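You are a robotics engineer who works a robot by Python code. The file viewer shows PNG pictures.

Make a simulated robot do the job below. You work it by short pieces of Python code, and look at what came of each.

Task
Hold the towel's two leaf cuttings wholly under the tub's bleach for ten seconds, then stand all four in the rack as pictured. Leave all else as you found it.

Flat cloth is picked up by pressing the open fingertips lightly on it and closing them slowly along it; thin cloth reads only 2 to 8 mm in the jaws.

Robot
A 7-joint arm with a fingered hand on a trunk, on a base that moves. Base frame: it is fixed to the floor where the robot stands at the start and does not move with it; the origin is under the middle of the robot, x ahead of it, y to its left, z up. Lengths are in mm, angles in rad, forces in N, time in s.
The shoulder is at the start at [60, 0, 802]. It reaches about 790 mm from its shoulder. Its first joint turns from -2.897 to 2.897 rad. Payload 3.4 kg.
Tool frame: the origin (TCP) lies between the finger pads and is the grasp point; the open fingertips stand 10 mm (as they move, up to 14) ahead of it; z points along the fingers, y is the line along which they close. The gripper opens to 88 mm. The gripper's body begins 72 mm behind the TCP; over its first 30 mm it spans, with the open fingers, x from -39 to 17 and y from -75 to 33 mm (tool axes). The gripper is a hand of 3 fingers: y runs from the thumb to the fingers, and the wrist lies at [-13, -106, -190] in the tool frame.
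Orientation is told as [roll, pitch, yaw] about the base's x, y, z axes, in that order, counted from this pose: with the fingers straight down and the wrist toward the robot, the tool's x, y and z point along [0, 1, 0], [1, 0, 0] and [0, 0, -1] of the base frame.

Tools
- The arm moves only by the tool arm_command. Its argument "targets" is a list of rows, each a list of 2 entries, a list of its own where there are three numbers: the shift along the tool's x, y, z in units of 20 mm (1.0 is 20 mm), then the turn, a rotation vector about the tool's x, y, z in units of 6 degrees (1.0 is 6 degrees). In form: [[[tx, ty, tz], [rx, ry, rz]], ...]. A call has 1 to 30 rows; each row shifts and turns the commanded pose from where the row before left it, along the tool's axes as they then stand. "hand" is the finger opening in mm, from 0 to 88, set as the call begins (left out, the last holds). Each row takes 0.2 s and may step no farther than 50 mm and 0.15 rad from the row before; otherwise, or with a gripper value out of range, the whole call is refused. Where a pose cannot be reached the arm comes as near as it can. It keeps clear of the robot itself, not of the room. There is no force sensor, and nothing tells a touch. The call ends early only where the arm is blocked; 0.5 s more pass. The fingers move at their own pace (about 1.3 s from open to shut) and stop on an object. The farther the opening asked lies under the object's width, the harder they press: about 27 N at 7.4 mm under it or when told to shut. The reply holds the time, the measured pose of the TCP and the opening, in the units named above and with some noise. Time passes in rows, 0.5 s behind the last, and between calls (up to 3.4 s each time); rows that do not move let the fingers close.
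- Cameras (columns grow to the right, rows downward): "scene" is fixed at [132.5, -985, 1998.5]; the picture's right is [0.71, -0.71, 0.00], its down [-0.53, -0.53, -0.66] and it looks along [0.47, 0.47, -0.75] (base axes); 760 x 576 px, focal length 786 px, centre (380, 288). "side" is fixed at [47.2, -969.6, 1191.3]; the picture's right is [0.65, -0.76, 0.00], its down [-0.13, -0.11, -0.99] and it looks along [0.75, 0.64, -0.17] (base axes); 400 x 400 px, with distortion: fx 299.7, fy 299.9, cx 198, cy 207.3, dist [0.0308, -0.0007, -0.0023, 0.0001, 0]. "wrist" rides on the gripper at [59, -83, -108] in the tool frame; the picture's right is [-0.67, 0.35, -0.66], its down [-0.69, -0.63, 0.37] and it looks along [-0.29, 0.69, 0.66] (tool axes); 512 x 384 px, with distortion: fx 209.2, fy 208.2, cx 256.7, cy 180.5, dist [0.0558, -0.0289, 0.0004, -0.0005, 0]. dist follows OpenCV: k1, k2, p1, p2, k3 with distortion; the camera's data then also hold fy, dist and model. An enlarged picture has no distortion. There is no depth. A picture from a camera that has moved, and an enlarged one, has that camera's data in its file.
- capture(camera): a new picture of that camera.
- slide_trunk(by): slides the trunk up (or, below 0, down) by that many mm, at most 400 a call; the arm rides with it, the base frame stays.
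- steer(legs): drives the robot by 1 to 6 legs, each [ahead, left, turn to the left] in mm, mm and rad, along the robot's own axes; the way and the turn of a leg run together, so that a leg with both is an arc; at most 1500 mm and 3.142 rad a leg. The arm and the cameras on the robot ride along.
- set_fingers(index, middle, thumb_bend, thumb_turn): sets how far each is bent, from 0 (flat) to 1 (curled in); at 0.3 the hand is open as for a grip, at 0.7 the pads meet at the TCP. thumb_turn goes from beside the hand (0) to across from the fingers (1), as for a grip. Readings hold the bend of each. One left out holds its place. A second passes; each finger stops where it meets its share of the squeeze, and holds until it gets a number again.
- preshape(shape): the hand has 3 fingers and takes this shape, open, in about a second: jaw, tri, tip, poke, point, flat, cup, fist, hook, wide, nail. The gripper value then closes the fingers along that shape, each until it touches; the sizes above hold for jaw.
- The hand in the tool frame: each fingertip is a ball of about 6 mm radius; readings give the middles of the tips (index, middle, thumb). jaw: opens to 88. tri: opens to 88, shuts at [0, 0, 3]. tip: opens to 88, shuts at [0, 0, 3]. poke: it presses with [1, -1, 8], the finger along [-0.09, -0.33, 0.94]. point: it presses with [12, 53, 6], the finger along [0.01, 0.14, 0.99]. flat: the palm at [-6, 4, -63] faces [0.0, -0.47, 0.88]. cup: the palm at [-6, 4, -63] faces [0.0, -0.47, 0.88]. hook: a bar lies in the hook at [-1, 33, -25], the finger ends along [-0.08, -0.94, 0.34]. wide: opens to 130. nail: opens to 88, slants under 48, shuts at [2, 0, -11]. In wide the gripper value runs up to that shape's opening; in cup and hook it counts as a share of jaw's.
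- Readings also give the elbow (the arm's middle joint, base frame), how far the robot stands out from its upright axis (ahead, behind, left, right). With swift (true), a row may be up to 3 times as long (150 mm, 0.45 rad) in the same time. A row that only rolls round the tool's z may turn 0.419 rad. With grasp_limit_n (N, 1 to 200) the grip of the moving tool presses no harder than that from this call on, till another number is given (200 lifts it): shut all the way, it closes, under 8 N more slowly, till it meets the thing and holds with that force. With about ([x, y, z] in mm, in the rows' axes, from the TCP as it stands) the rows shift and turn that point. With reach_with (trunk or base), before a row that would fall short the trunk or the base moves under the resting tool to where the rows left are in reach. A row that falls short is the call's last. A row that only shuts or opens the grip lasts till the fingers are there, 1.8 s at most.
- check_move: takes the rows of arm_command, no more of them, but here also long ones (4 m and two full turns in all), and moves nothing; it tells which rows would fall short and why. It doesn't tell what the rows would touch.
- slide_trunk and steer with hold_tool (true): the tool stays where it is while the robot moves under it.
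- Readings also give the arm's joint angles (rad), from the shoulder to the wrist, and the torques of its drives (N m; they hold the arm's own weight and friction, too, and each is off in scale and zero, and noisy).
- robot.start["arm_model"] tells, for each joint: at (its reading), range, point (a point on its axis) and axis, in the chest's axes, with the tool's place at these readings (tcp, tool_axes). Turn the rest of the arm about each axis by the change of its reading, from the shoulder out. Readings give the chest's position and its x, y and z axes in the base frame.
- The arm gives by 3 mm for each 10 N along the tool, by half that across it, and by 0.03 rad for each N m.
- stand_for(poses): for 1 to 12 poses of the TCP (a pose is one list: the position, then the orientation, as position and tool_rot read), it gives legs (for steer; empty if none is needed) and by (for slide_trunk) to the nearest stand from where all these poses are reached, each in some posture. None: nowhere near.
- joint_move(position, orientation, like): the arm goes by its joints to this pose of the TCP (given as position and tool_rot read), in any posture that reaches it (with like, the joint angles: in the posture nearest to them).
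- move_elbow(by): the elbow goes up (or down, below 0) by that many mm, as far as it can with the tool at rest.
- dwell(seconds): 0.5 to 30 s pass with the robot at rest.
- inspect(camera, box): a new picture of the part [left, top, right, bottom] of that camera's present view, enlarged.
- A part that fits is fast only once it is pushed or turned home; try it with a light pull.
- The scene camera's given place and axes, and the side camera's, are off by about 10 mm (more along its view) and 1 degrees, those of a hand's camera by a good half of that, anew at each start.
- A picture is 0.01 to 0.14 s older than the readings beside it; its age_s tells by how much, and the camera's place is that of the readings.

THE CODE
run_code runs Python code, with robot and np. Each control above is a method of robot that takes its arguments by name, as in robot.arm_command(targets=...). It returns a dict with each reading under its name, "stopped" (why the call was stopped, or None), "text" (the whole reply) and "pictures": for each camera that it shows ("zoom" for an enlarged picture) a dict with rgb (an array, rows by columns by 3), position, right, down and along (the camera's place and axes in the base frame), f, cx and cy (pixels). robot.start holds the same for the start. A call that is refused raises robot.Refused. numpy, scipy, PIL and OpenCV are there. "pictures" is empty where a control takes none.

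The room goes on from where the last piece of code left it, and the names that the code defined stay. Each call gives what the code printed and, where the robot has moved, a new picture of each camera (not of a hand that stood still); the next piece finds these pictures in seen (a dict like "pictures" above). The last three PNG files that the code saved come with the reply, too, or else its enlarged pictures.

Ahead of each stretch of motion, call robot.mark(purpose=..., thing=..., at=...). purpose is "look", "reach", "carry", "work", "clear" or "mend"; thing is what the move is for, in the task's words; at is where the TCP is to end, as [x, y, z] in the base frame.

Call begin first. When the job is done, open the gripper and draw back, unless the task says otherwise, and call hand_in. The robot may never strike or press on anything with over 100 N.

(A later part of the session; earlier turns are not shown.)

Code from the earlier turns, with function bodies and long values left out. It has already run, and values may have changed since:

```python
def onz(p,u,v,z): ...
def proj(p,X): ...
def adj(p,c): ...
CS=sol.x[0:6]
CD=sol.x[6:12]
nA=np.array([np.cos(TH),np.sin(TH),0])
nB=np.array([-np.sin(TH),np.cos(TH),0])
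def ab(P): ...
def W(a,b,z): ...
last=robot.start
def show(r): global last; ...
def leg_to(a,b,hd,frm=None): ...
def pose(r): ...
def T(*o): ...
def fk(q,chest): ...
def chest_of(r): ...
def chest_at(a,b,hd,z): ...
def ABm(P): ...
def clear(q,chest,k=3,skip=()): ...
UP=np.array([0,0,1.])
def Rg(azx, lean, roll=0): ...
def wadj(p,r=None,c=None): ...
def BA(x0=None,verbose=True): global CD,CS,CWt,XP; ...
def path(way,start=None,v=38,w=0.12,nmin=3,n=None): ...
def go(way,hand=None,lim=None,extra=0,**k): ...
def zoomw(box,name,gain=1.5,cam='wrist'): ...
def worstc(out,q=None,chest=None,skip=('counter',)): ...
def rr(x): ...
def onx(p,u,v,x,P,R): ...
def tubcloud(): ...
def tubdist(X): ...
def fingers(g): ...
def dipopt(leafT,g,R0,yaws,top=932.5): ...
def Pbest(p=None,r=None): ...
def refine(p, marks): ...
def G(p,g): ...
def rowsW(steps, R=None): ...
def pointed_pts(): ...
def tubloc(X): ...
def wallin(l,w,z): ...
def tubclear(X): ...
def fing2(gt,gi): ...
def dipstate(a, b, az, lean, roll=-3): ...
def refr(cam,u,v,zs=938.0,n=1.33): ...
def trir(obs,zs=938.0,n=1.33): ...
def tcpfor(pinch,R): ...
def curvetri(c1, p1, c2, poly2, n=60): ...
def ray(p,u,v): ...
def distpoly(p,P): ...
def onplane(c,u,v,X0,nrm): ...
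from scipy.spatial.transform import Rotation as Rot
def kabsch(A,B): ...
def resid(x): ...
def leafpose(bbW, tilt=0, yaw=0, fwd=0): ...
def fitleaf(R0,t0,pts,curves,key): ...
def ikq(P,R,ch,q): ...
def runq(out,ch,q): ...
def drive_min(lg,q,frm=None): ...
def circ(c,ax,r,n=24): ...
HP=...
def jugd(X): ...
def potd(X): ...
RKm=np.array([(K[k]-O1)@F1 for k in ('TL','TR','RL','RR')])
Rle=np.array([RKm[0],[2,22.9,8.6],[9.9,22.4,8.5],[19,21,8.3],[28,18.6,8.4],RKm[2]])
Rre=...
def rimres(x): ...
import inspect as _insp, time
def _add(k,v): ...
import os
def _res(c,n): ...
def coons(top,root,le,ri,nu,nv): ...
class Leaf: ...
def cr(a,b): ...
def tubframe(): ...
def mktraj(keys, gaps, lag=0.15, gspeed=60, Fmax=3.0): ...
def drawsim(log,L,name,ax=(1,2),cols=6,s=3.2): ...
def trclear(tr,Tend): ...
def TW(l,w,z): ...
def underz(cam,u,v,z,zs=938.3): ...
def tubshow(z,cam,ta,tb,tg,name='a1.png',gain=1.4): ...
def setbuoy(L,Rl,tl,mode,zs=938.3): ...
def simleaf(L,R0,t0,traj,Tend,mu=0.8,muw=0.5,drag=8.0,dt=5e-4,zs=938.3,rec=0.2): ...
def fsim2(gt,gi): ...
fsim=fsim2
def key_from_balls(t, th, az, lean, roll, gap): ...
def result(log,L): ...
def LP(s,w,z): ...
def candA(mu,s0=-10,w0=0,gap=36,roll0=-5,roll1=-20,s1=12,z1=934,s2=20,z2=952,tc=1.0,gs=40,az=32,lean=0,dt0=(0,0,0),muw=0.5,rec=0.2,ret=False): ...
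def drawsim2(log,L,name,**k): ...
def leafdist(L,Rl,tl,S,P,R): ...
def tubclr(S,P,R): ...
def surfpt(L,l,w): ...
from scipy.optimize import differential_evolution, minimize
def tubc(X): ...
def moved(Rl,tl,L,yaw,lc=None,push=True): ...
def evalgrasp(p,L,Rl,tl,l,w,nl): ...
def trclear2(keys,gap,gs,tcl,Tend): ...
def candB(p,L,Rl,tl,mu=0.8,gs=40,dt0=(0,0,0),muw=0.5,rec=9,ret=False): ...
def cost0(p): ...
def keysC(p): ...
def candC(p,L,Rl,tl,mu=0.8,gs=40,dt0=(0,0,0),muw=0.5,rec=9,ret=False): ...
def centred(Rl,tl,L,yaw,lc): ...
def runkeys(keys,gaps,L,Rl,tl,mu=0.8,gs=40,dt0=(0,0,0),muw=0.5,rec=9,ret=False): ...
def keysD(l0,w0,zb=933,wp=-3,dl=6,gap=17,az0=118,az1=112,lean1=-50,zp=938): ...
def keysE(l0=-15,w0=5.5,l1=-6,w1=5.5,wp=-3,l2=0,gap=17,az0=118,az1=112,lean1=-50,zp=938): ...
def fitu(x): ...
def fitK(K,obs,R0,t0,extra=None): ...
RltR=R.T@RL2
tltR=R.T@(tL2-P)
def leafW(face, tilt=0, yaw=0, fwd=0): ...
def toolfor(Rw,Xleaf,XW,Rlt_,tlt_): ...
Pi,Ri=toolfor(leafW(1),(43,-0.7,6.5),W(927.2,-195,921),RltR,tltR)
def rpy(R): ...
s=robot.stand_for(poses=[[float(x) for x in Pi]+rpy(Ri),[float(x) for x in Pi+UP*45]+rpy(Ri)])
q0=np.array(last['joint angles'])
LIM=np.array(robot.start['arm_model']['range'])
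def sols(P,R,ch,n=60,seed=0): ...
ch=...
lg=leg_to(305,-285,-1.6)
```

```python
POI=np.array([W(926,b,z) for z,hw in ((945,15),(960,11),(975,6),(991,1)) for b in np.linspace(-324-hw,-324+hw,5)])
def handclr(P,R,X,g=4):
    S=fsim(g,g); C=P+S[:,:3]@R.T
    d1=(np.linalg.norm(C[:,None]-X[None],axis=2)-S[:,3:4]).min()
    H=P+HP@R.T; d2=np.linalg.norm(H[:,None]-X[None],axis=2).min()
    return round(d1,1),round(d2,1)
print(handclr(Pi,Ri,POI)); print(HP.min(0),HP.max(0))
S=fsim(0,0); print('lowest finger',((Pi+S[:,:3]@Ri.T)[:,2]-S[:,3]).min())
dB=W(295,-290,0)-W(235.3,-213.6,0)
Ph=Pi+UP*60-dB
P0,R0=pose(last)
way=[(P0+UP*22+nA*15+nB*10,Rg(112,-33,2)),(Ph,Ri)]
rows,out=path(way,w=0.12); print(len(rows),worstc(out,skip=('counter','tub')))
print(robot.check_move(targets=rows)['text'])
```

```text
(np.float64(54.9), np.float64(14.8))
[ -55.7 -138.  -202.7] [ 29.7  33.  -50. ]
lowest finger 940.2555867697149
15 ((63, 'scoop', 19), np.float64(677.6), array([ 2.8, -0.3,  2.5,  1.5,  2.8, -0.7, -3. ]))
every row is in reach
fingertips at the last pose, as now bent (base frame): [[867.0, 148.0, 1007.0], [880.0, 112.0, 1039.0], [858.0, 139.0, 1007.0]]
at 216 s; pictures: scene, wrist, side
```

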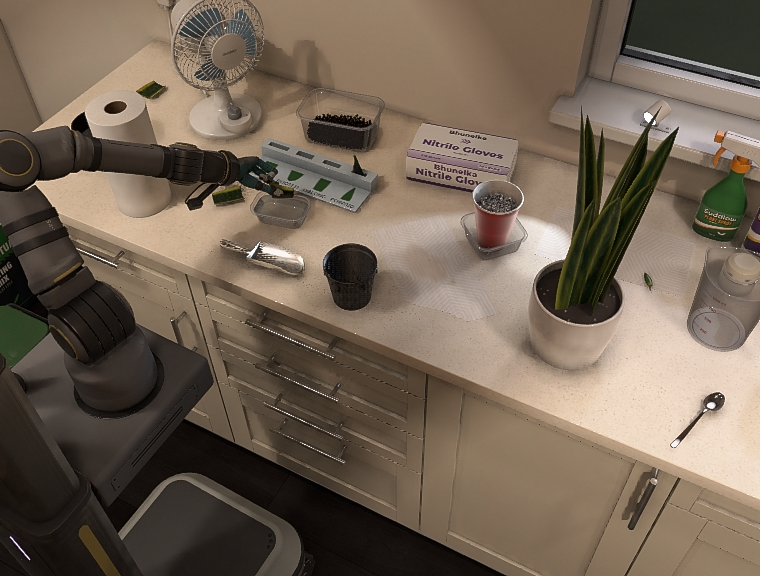

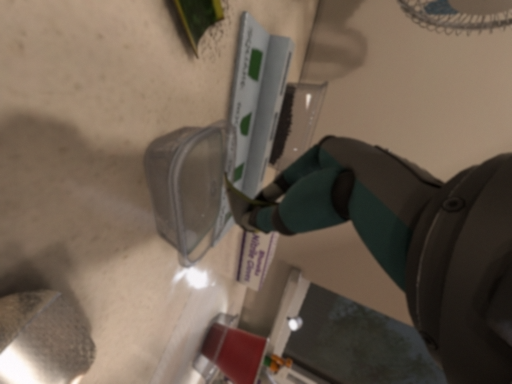

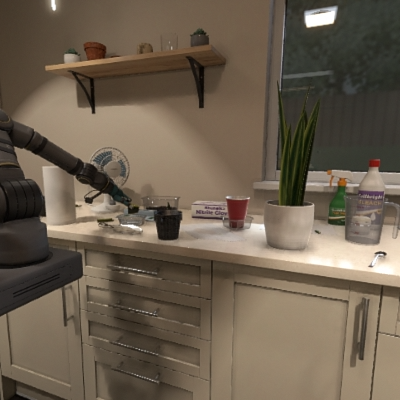

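```python
robot.mark(purpose='carry',thing='rooted cutting to its slot in the rack',at=[float(x) for x in Pi+UP*5])
r=robot.arm_command(targets=rows); show(r); print(r['fingertips'])
P,R=pose(r); print(np.round(P-Ph,1),np.round(np.degrees(Rot.from_matrix(R@Ri.T).as_rotvec()),1))
lg=leg_to(295,-290,-1.6); print(lg,drive_min(lg,np.array(r['joint angles'])))
z2=zoomw([170,120,300,280],'z2.png',1.6)
```

```text
{'t': 220.8, 'stopped': None, 'position': [863.6, 142.5, 1009.3], 'tool_rot': [0.7, -0.013, 0.61], 'finger_gap': 0.0, 'joint angles': [2.712, -1.052, 2.091, 1.166, 1.815, 1.438, -0.785], 'robot x, y, heading': [289.1, -132.2, 0.281], 'stands out': [678.0, 279.0, 276.0, 275.0], 'trunk travel left (down, up)': [-545.0, 45.0]} ab [ 866.  -126.8 1009.3] elbow [ 526.5 -147.7 1184.9]
[[1.8, 6.1, 4.1], [-7.5, -2.5, -44.4], [-0.5, -6.1, 3.3]]
[-0.8  1.2  0.4] [0.1 0.2 0.2]
[61.88185465216731, -74.46350266047884, -1.990428912801434e-06] ((31, 'soil', 555), 555)
at 221 s; pictures: scene, wrist, side, z2.png
```

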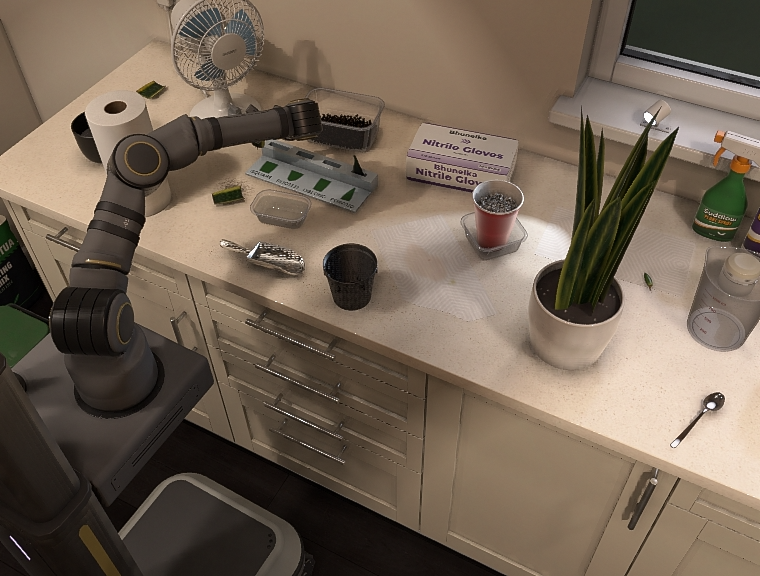

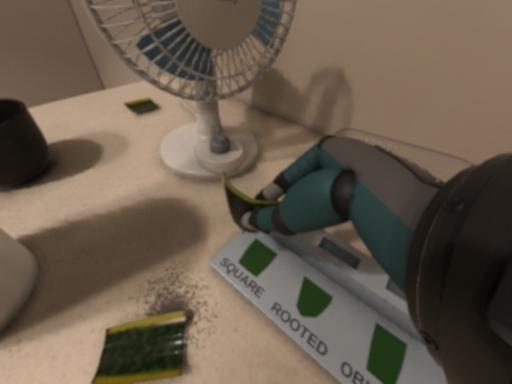

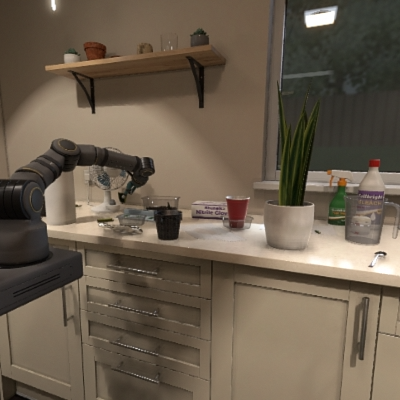

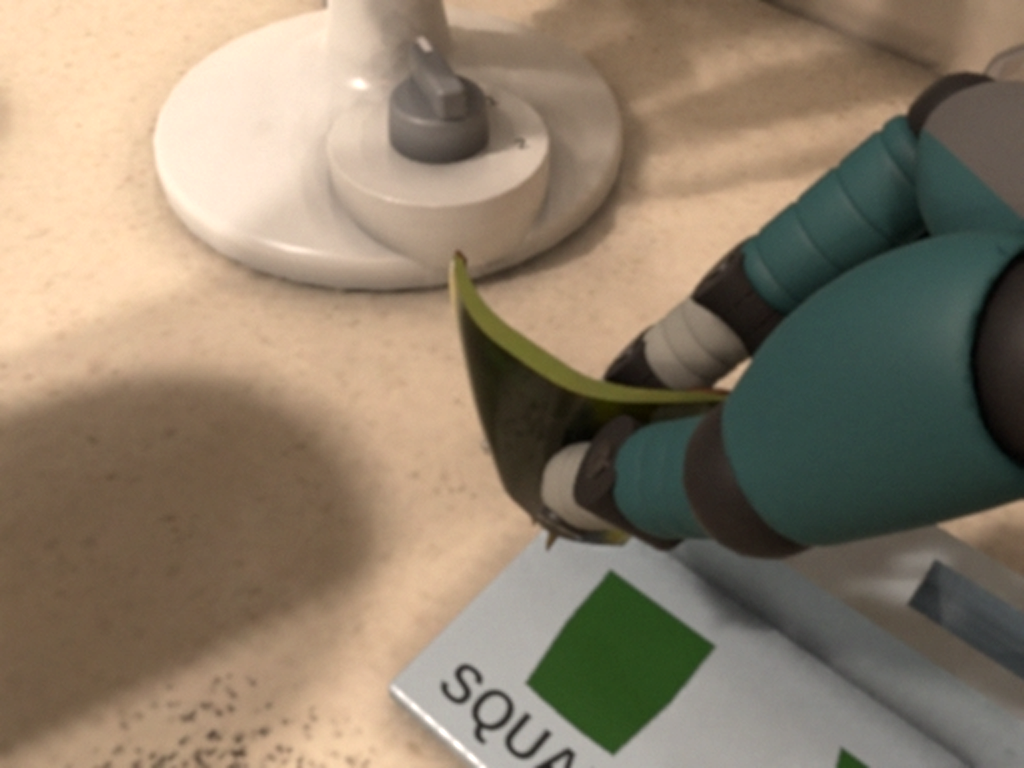

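```python
r=robot.steer(legs=[[float(x) for x in lg]]); show(r); print(r['fingertips'])
z1=zoomw([275,110,345,180],'z1.png',1.6,cam='scene'); z2=zoomw([170,120,330,300],'z2.png',1.6); z3=zoomw([125,175,170,220],'z3.png',1.6,cam='side')
```

```text
{'t': 222.3, 'stopped': None, 'position': [944.4, 87.3, 1008.6], 'tool_rot': [0.7, -0.015, 0.61], 'finger_gap': 0.0, 'joint angles': [2.714, -1.052, 2.091, 1.164, 1.815, 1.436, -0.784], 'robot x, y, heading': [369.3, -177.6, 0.281], 'stands out': [679.0, 262.0, 264.0, 261.0], 'trunk travel left (down, up)': [-545.0, 45.0]} ab [ 926.2 -204.  1008.6] elbow [ 585.9 -222.2 1186.4]
[[1.8, 6.1, 4.1], [-7.5, -2.5, -44.4], [-0.5, -6.1, 3.3]]
at 222 s; pictures: scene, wrist, side, z1.png, z2.png, z3.png
```

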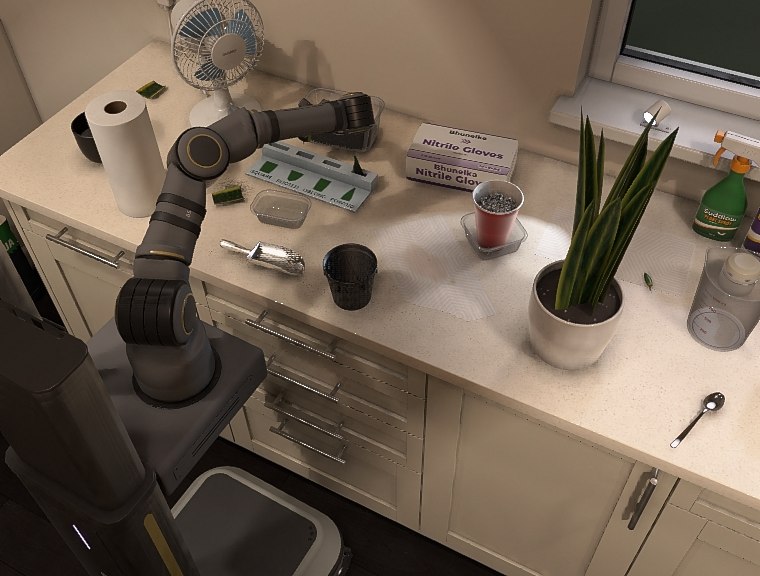

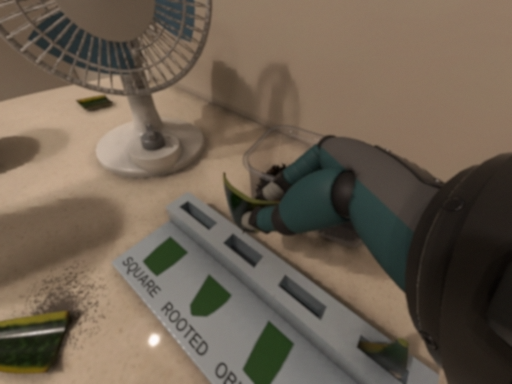

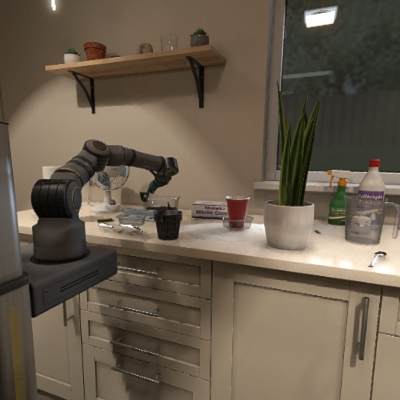

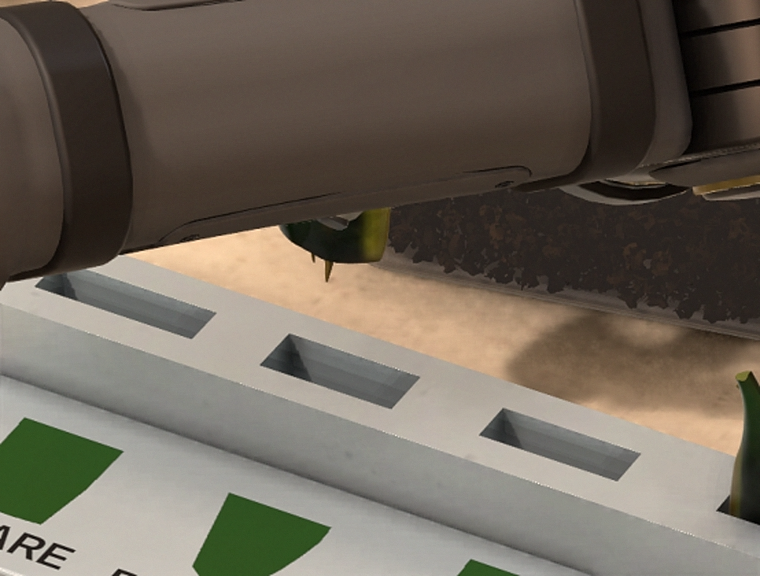

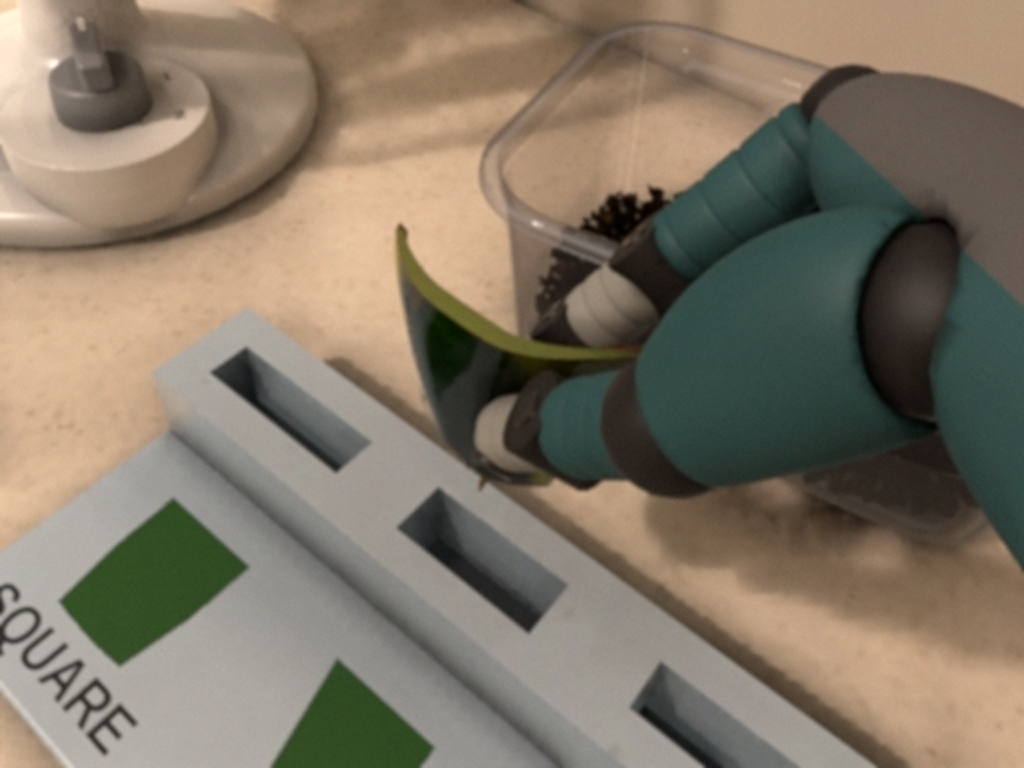

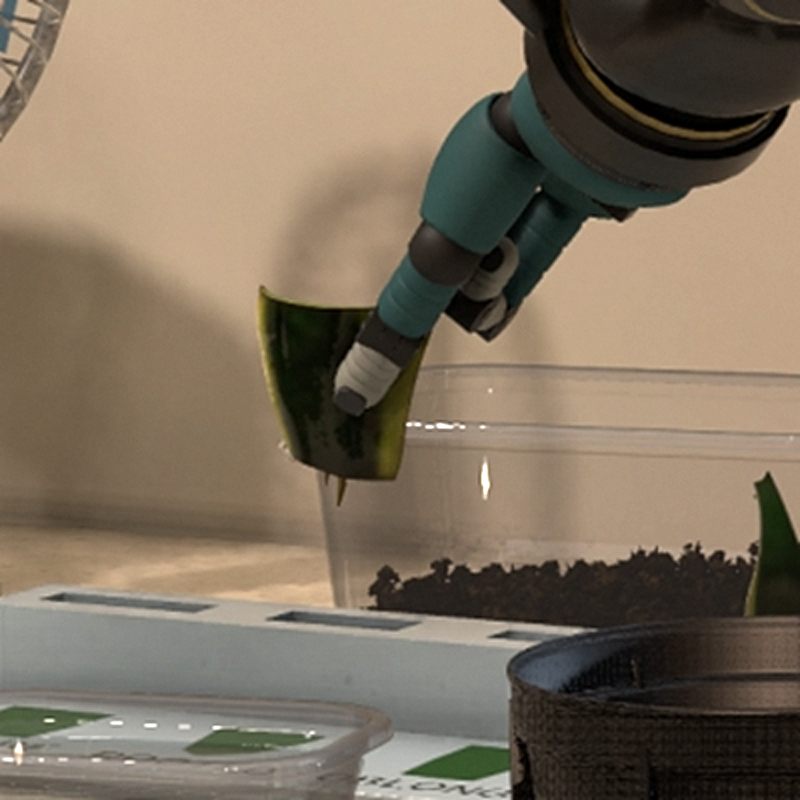

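```python
cs=adj(z1,CS); cd=adj(z3,CD); cw0=wadj(z2)
for k,uv in {'s2a':(261,364),'s2b':(290,334),'s2c':(420,377),'s2d':(392,408)}.items(): print(k,np.round(np.array(proj(cs,XP[k]))-uv,1),np.round(ab(onz(cs,*uv,942.9)) if np.linalg.norm(onz(cs,*uv,942.9)-XP[k])<10 else onz(cs,*uv,942.9),1))
print(np.array(proj(cd,XP['s2a']))-(268,618),np.array(proj(cd,XP['s2c']))-(422,623))
marks=[(XP['s2a'],398,527),(XP['s2b'],439,488),(XP['s2c'],567,586),(XP['s2d'],528,631),(XP['s1a'],212,373),(XP['s1c'],371,442),(XP['s3a'],631,707),(XP['s3b'],661,662)]
for X,u,v in marks: print(np.round(np.array(proj(cw0,X))-(u,v),1),end=' ')
sh,cw=refine(z2,marks); print('shift',sh)
for X,u,v in marks: print(np.round(np.array(proj(cw,X))-(u,v),1),end=' ')
RK2=np.r_[RKm,[[52.3,-2.1,4.7]]]
P,R=pose(last)
obs=[(0,cw,401,224,1),(0,cd,260,286,1),(2,cd,290,454,1),(2,cs,280,229,.5),(3,cs,379,260,1),(3,cd,396,478,1),(3,cw,551,483,.7),(4,cs,327,283,1),(4,cd,338,507,1),(4,cw,479,491,1)]
RL3,tL3,e=fitK(RK2,obs,R@RltR,P+R@tltR); print(e)
print('corners',np.round(ABm(RK2@RL3.T+tL3),1).tolist())
print('pred',np.round(ABm((RK2@RltR.T+tltR)@R.T+P),1).tolist())
print('rot err (a,b,z)',np.round(np.degrees(Rot.from_matrix(RL3@leafW(1).T).as_rotvec())@np.c_[nA,nB,UP],1))
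```

```text
s2a [ 0.5 -1.9] [ 920.2 -175.2  942.9]
s2b [-0.3 -1.3] [ 934.2 -175.3  942.9]
s2c [-0.8  0.6] [ 934.5 -214.9  942.9]
s2d [-0.2 -0.6] [ 920.3 -215.   942.9]
[-3.2 -2.8] [ 2.3 -0.8]
[ 3.8 -7.4] [ 3.  -8.4] [ 3.7 -8. ] [ 5.9 -7.7] [ 1.2 -8.2] [ 0.9 -5.8] [ 4.6 -8.9] [ 3.2 -7.9] shift [1.1 0.1 1.9] res [ 0.2  0.1  0.  -0.2  0.  -0.1  0.6  0.1 -0.2 -0.3 -0.5  0.4  0.1 -0.2 -0.2  0. ]
shift [1.1 0.4 1.9]
[0.9 0.3] [ 0.1 -0.9] [ 0.2 -0.3] [2.3 0.3] [-0.9 -1.1] [-1.8  1.5] [ 0.6 -0.7] [-0.8  0.1] [-0.1 -0.1 -0.1  0.3 -0.4  0.1 -0.9 -1.3  0.7  0.2 -0.2  0.5  0.1  0.6 -0.  -0.3  0.1 -0.5  0.3  0.2]
corners [[930.6, -169.2, 1028.2], [939.5, -219.7, 1027.7], [927.8, -178.6, 985.4], [931.5, -208.4, 980.1], [924.6, -195.5, 973.6]]
pred [[930.1, -171.4, 1027.1], [936.0, -222.3, 1025.4], [929.0, -179.4, 984.0], [931.2, -209.1, 977.9], [925.5, -195.7, 971.5]]
rot err (a,b,z) [-1.6  3.   3.5]
at 222 s; pictures: none, as the robot has not moved
```

```python
def _at(c,l): c=np.array(c); return np.array([l,np.interp(l,c[:,0],c[:,1]),np.interp(l,c[:,0],c[:,2])])
sec=np.array([_at(Rle,l)+[0,0,.7] for l in (29,34,39.9)]+[_at(Rre,l)+[0,0,.7] for l in (29,37,45.8)]+[[29,-8,1.6],[29,6,1.4],[43,-7,2.8],[42,4,2.4],[52.3,-2.1,4.7]])
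def slotclr(X,a0,a1,b0,b1):
    Q=ABm(X); return np.c_[Q[:,0]-a0,a1-Q[:,0],Q[:,1]-b0,b1-Q[:,1]]
def posefrom(x,zsp=920.5):
    Rw=leafW(1,x[0],x[1],x[2]); t=W(x[3],x[4],zsp)-Rw@RK2[4]; return Rw,t
def c_(x):
    Rw,t=posefrom(x); c=slotclr(sec@Rw.T+t,920.2,934.3,-215,-175.3)
    return np.log(np.exp(-c*3).sum())/3+0.004*(x[0]**2+x[2]**2)
o=minimize(c_,[0,-5,0,925,-195]); xs=o.x; print(np.round(xs,1))
Rw,t=posefrom(xs); print(np.round(slotclr(sec@Rw.T+t,920.2,934.3,-215,-175.3).min(0),1)); print(np.round(ABm(RK2@Rw.T+t),1).tolist())
# leaf pose relative to the reported tool pose
P,R=pose(last); Rlt3=R.T@RL3; tlt3=R.T@(tL3-P)
Pf,Rf=toolfor(Rw,(0,0,0),t,Rlt3,tlt3); print(np.round(ab(Pf),1),np.round(np.degrees(Rot.from_matrix(Rf@R.T).as_rotvec())@np.c_[nA,nB,UP],1))
S=fsim(0,0); print('lowest finger',((Pf+S[:,:3]@Rf.T)[:,2]-S[:,3]).min(),handclr(Pf,Rf,POI))
```

```text
[   0.2   -5.4    0.2  925.6 -196.4]
[1.8 1.9 1.3 1.3]
[[932.7, -172.6, 976.1], [933.7, -223.9, 974.4], [930.7, -180.5, 933.0], [930.0, -210.3, 927.0], [925.6, -196.4, 920.5]]
[ 924.  -205.8  955.3] [ 1.6 -2.9 -8.9]
lowest finger 946.3626931778023 (np.float64(58.1), np.float64(31.3))
at 222 s; pictures: none, as the robot has not moved
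```

```python
r=go([(Pf+UP*22,Rf)],v=9)
z1=zoomw([275,120,335,180],'z1.png',1.6,cam='scene'); z2=zoomw([180,140,310,290],'z2.png',1.6); z3=zoomw([130,185,165,220],'z3.png',1.6,cam='side')
```

```text
{'t': 223.9, 'stopped': None, 'position': [942.3, 84.5, 977.9], 'tool_rot': [0.715, -0.067, 0.452], 'finger_gap': 0.0, 'joint angles': [2.606, -1.019, 2.103, 1.419, 1.927, 1.29, -0.901], 'robot x, y, heading': [369.2, -177.5, 0.281], 'stands out': [667.0, 262.0, 264.0, 261.0], 'trunk travel left (down, up)': [-545.0, 45.0]} ab [ 923.4 -206.   977.9] elbow [ 573.6 -201.6 1194.7]
miss [-0.7 -0.2  0.6] [-0.1  0.1 -0.1] tips [[1.8, 6.1, 4.1], [-7.5, -2.5, -44.4], [-0.5, -6.1, 3.3]] [0.66, 0.96, 0.7, 1.0]
at 224 s; pictures: scene, wrist, side, z1.png, z2.png, z3.png
```

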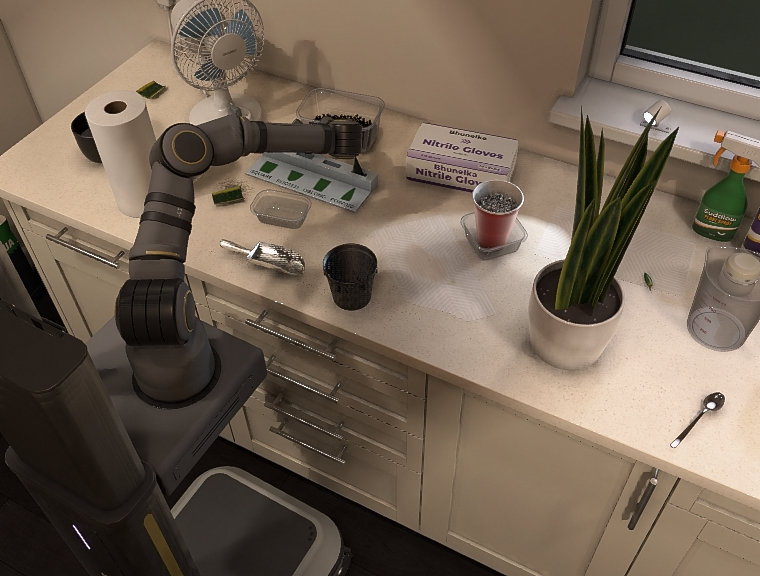

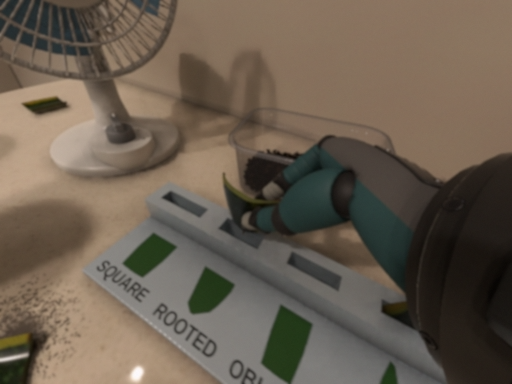

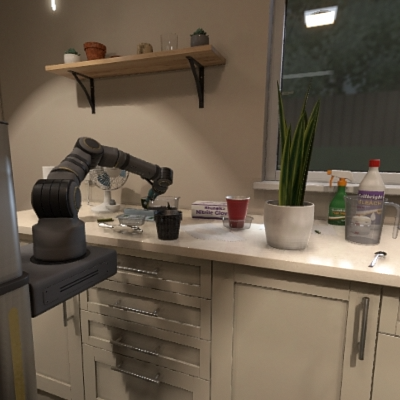

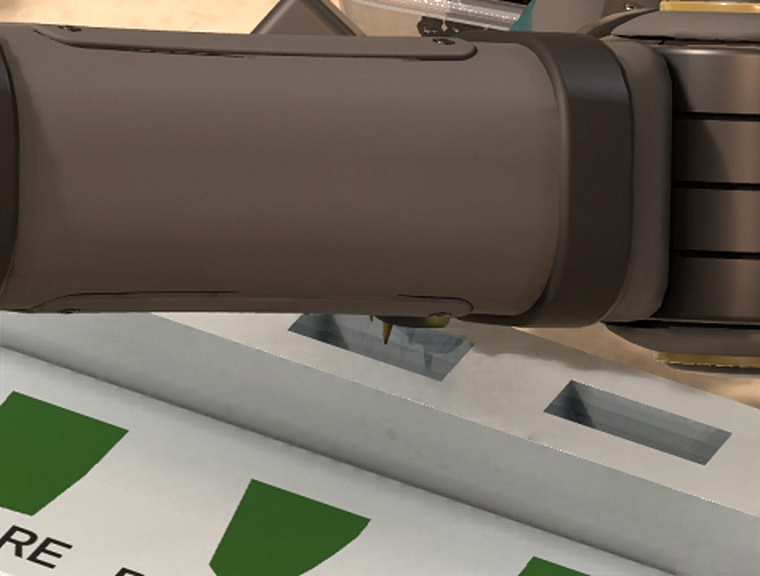

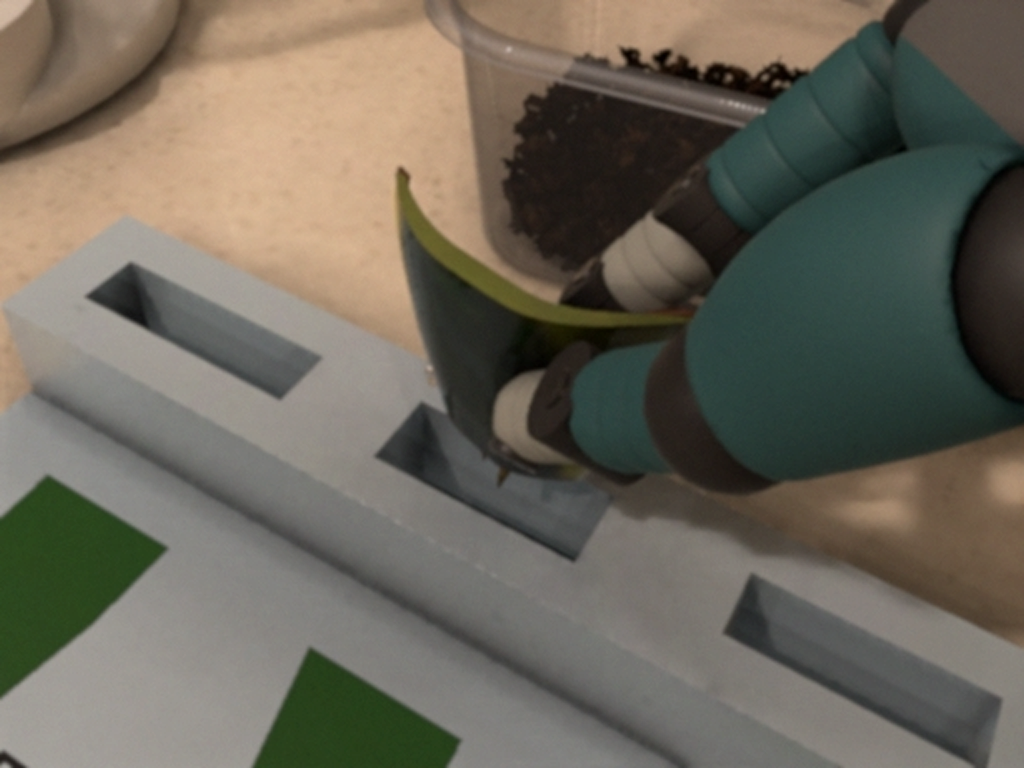

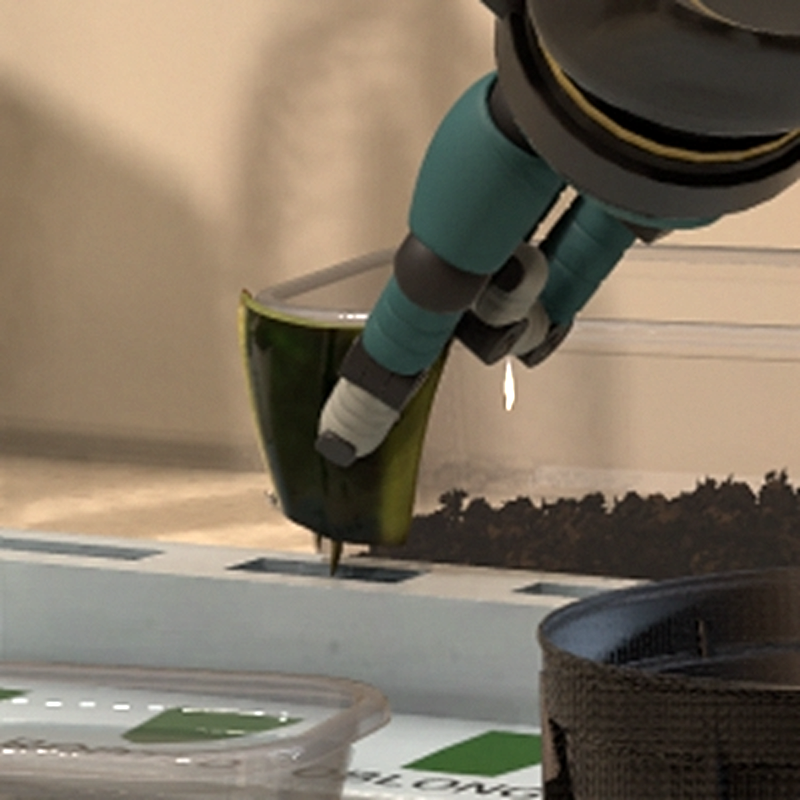

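```python
cs=adj(z1,CS); cd=adj(z3,CD)
marks=[(XP['s2a'],375,456),(XP['s2b'],421,402),(XP['s2d'],575,561),(XP['s1a'],86,297),(XP['s1c'],322,358),(XP['s3a'],723,632),(XP['s3b'],754,574),(XP['s3c'],1001,699)]
sh,cw=refine(z2,marks)
P,R=pose(last)
obs=[(0,cw,401,166,1),(0,cd,243,290,1),(2,cd,282,514,1),(3,cd,405,545,1),(4,cs,386,346,1),(4,cd,332,577,1),(4,cw,498,487,1),(3,cs,449,324,.5)]
RL4,tL4,e=fitK(RK2,obs,R@Rlt3,P+R@tlt3); print(e)
print('corners',np.round(ABm(RK2@RL4.T+tL4),1).tolist())
print('target ',np.round(ABm(RK2@Rw.T+t),1).tolist())
print(np.round(slotclr(sec@RL4.T+tL4,920.2,934.3,-215,-175.3).min(0),1))
print(T((cs,386,346),(cd,332,577),(cw,498,487)))
```

```text
shift [ 0.6 -0.1  2.3] res [ 0.4 -0.2  0.3 -0.1  0.2 -0.2 -0.3 -0.2 -0.6  0.4  0.5  0.1 -0.4  0.1  0.  -0.1]
[ 0.1 -0.2  0.1  1.  -0.7 -1.2 -0.4  0.2  0.3 -0.3  0.3  0.   0.5  0.2 -0.1  0.4]
corners [[934.4, -171.8, 996.6], [934.4, -223.0, 996.0], [932.1, -180.5, 953.6], [930.8, -210.5, 948.3], [926.6, -196.6, 941.5]]
target  [[932.7, -172.6, 976.1], [933.7, -223.9, 974.4], [930.7, -180.5, 933.0], [930.0, -210.3, 927.0], [925.6, -196.4, 920.5]]
[2.8 0.9 1.5 1.2]
(array([ 926.6, -196.3,  941.4]), [0.3, 0.1, 0.2])
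at 224 s; pictures: none, as the robot has not moved
```

```python
rows=rowsW([(-0.9,0,-3),(0,0,-3.5),(0,0,-3.5),(0,0,-3.5),(0,0,-3),(0,0,-2.5),(0,0,-2)])
r=robot.arm_command(targets=rows); show(r); print(r['fingertips'])
z2=zoomw([180,140,310,290],'z2.png',1.6); z3=zoomw([130,185,165,220],'z3.png',1.6,cam='side')
```

```text
{'t': 225.8, 'stopped': None, 'position': [940.5, 84.2, 956.5], 'tool_rot': [0.715, -0.066, 0.452], 'finger_gap': 0.0, 'joint angles': [2.587, -1.087, 2.072, 1.433, 2.004, 1.314, -0.93], 'robot x, y, heading': [369.2, -177.5, 0.281], 'stands out': [665.0, 262.0, 264.0, 261.0], 'trunk travel left (down, up)': [-545.0, 45.0]} ab [ 921.6 -205.7  956.5] elbow [ 579.2 -192.6 1175.3]
[[1.8, 6.1, 4.1], [-7.5, -2.5, -44.4], [-0.5, -6.1, 3.3]]
at 226 s; pictures: scene, wrist, side, z2.png, z3.png
```

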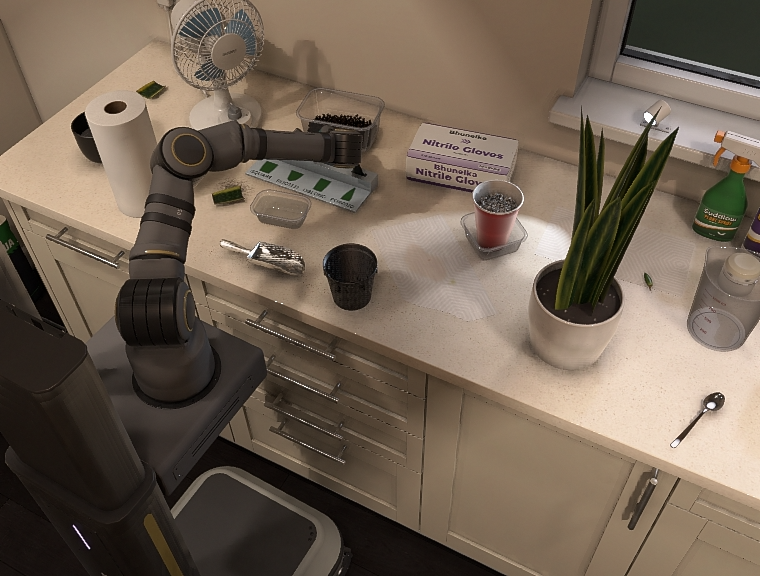

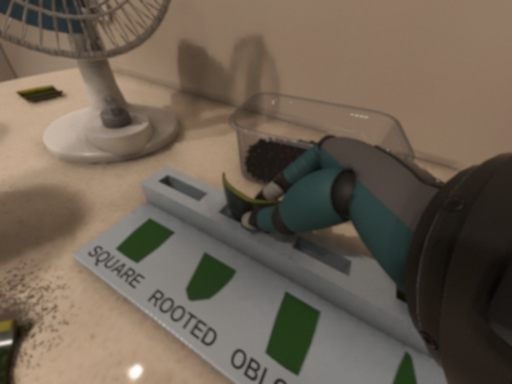

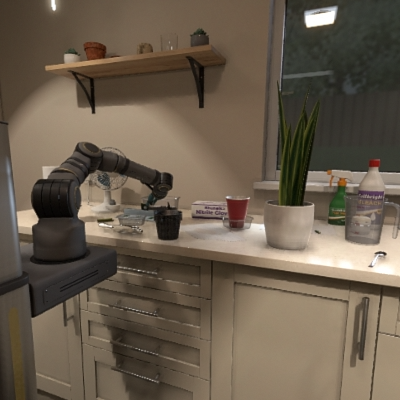

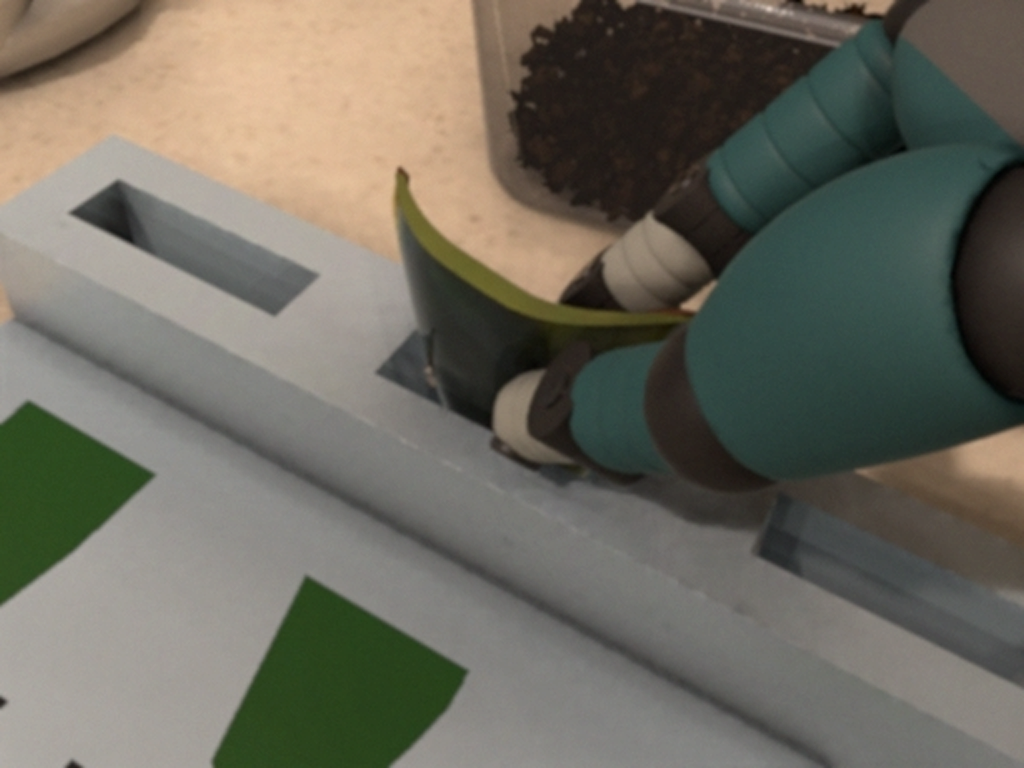

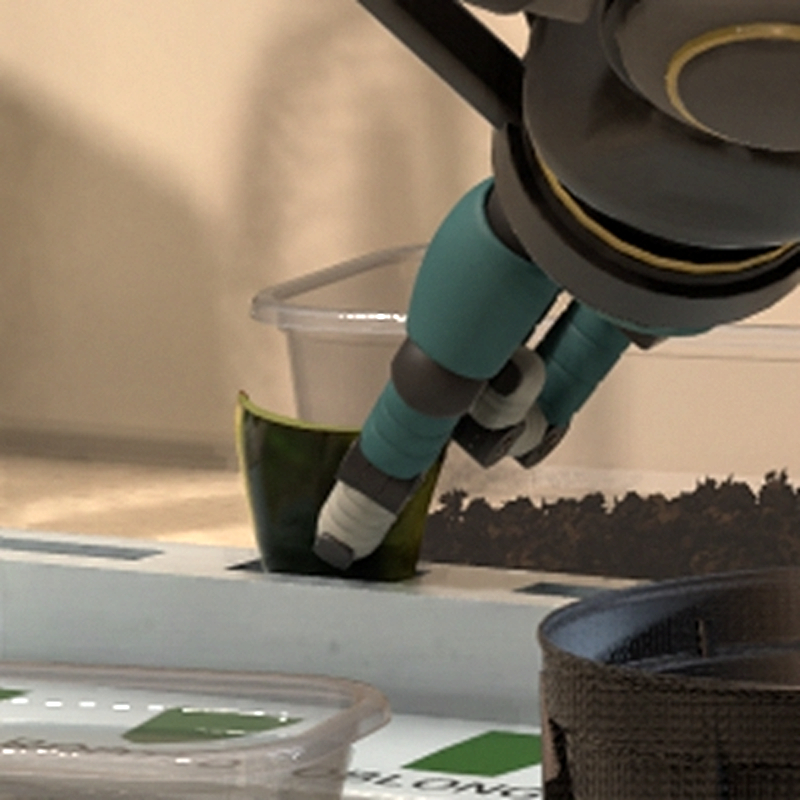

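```python
P,R=pose(last)
way=[(P-R[:,2]*1+UP*0.5,R),(P-R[:,2]*25+UP*10,R),(P-R[:,2]*35+UP*35-nA*10,R)]
robot.mark(purpose='clear',thing='rooted cutting standing in the rack',at=[float(x) for x in way[-1][0]])
rowsA,outA=path(way[:1],n=1); rowsB,outB=path(way[1:],start=outA[-1],v=13)
print(len(rowsA),len(rowsB),min(handclr(p,R_,POI,30)[1] for p,R_ in outB))
r=robot.arm_command(targets=rowsA+rowsB,hand=32); show(r)
z1=zoomw([275,130,335,185],'z1.png',1.6,cam='scene'); z2=zoomw([150,140,330,320],'z2.png',1.6); z3=zoomw([130,185,175,222],'z3.png',1.6,cam='side')
```

```text
1 7 36.2
{'t': 227.9, 'stopped': None, 'position': [940.0, 58.9, 1016.7], 'tool_rot': [0.715, -0.067, 0.452], 'finger_gap': 32.8, 'joint angles': [2.597, -0.988, 1.984, 1.424, 1.908, 1.393, -0.846], 'robot x, y, heading': [369.2, -177.5, 0.281], 'stands out': [658.0, 262.0, 264.0, 261.0], 'trunk travel left (down, up)': [-545.0, 45.0]} ab [ 913.4 -229.7 1016.7] elbow [ 569.3 -204.7 1204.4]
at 228 s; pictures: scene, wrist, side, z1.png, z2.png, z3.png
```

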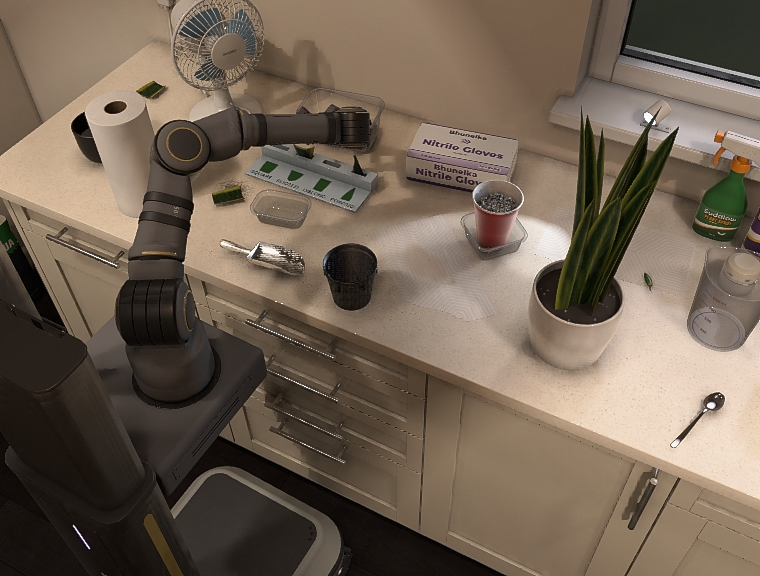

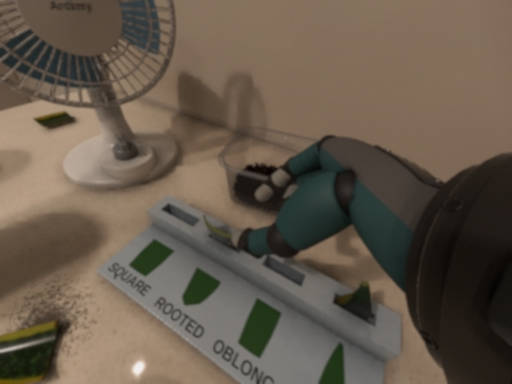

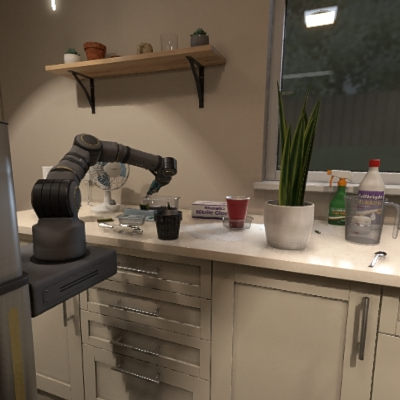

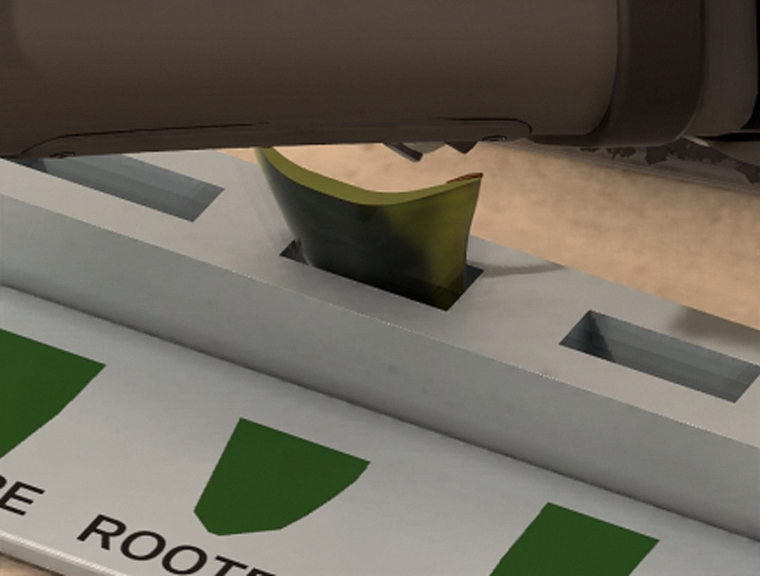

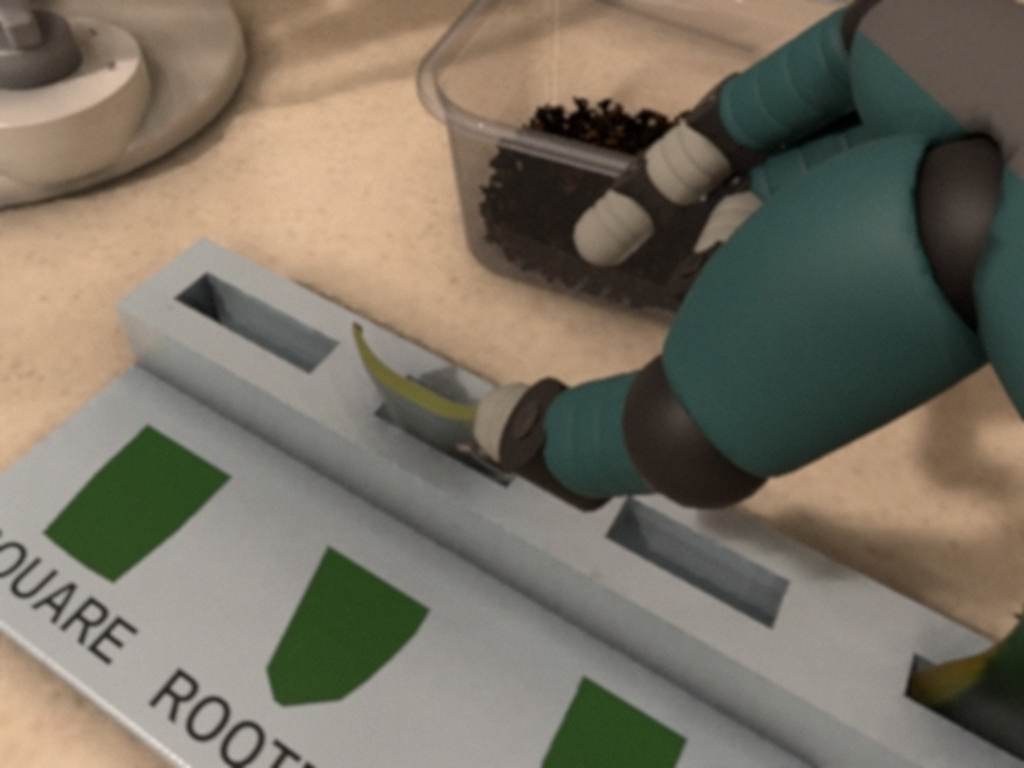

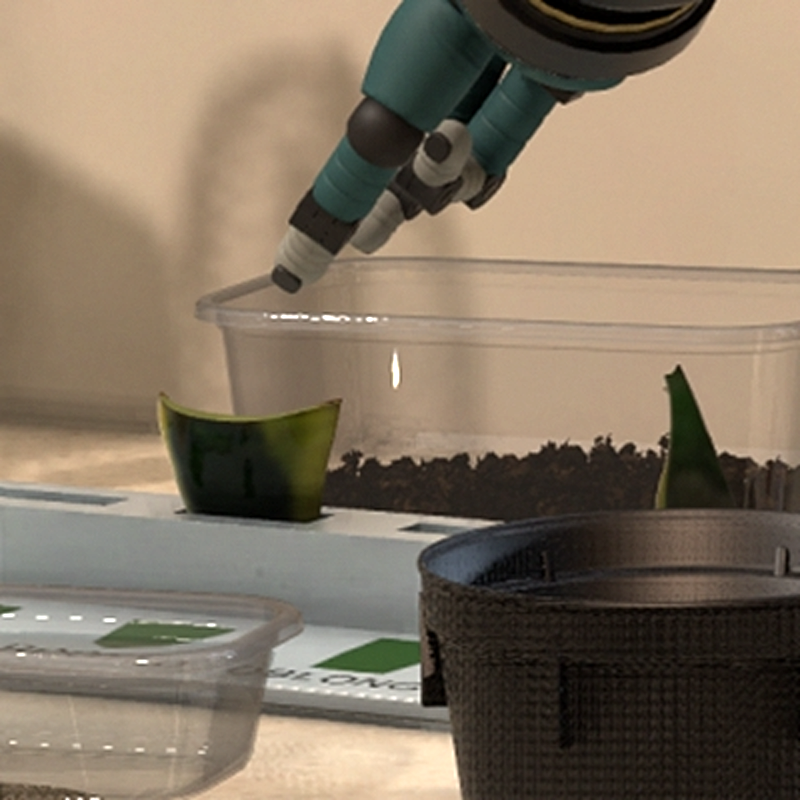

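```python
cs=adj(z1,CS); cd=adj(z3,CD)
marks=[(XP['s1a'],176,299),(XP['s1c'],337,343),(XP['s3a'],607,536),(XP['s3b'],631,496),(XP['s3c'],789,582),(XP['s3d'],773,626)]
sh,cw=refine(z2,marks)
print('TL',T((cd,161,392),(cw,356,323)),'TR',T((cs,483,174),(cd,342,399)))
zo2=zoomw([205,180,250,214],'z1.png',1.8,cam='scene'); do2=zoomw([88,205,122,228],'z2.png',1.8,cam='side')
print([f for f in sorted(os.listdir('pics')) if 'wrist' in f and f.endswith('png')][-16:])
```

```text
shift [-0.4 -0.1  0.2] res [-0.3 -0.5  0.5  0.3  0.2  0.1 -0.4  0.2  0.2 -0.3 -0.2  0.2]
TL (array([ 921.3, -171.1,  974. ]), [0.0, 0.0]) TR (array([ 927.5, -221.7,  974.7]), [0.1, 0.1])
['386_wrist.png', '390_wrist.png', '398_wrist.png', '403_wrist.png', '409_wrist.png', '414_wrist.png', '421_wrist.png', '427_wrist.png', '431_wrist.png', '433_wrist.png', '435_wrist.png', '438_wrist.png', '443_wrist.png', '448_wrist.png', '452_wrist.png', '457_wrist.png']
at 228 s; pictures: z1.png, z2.png
```

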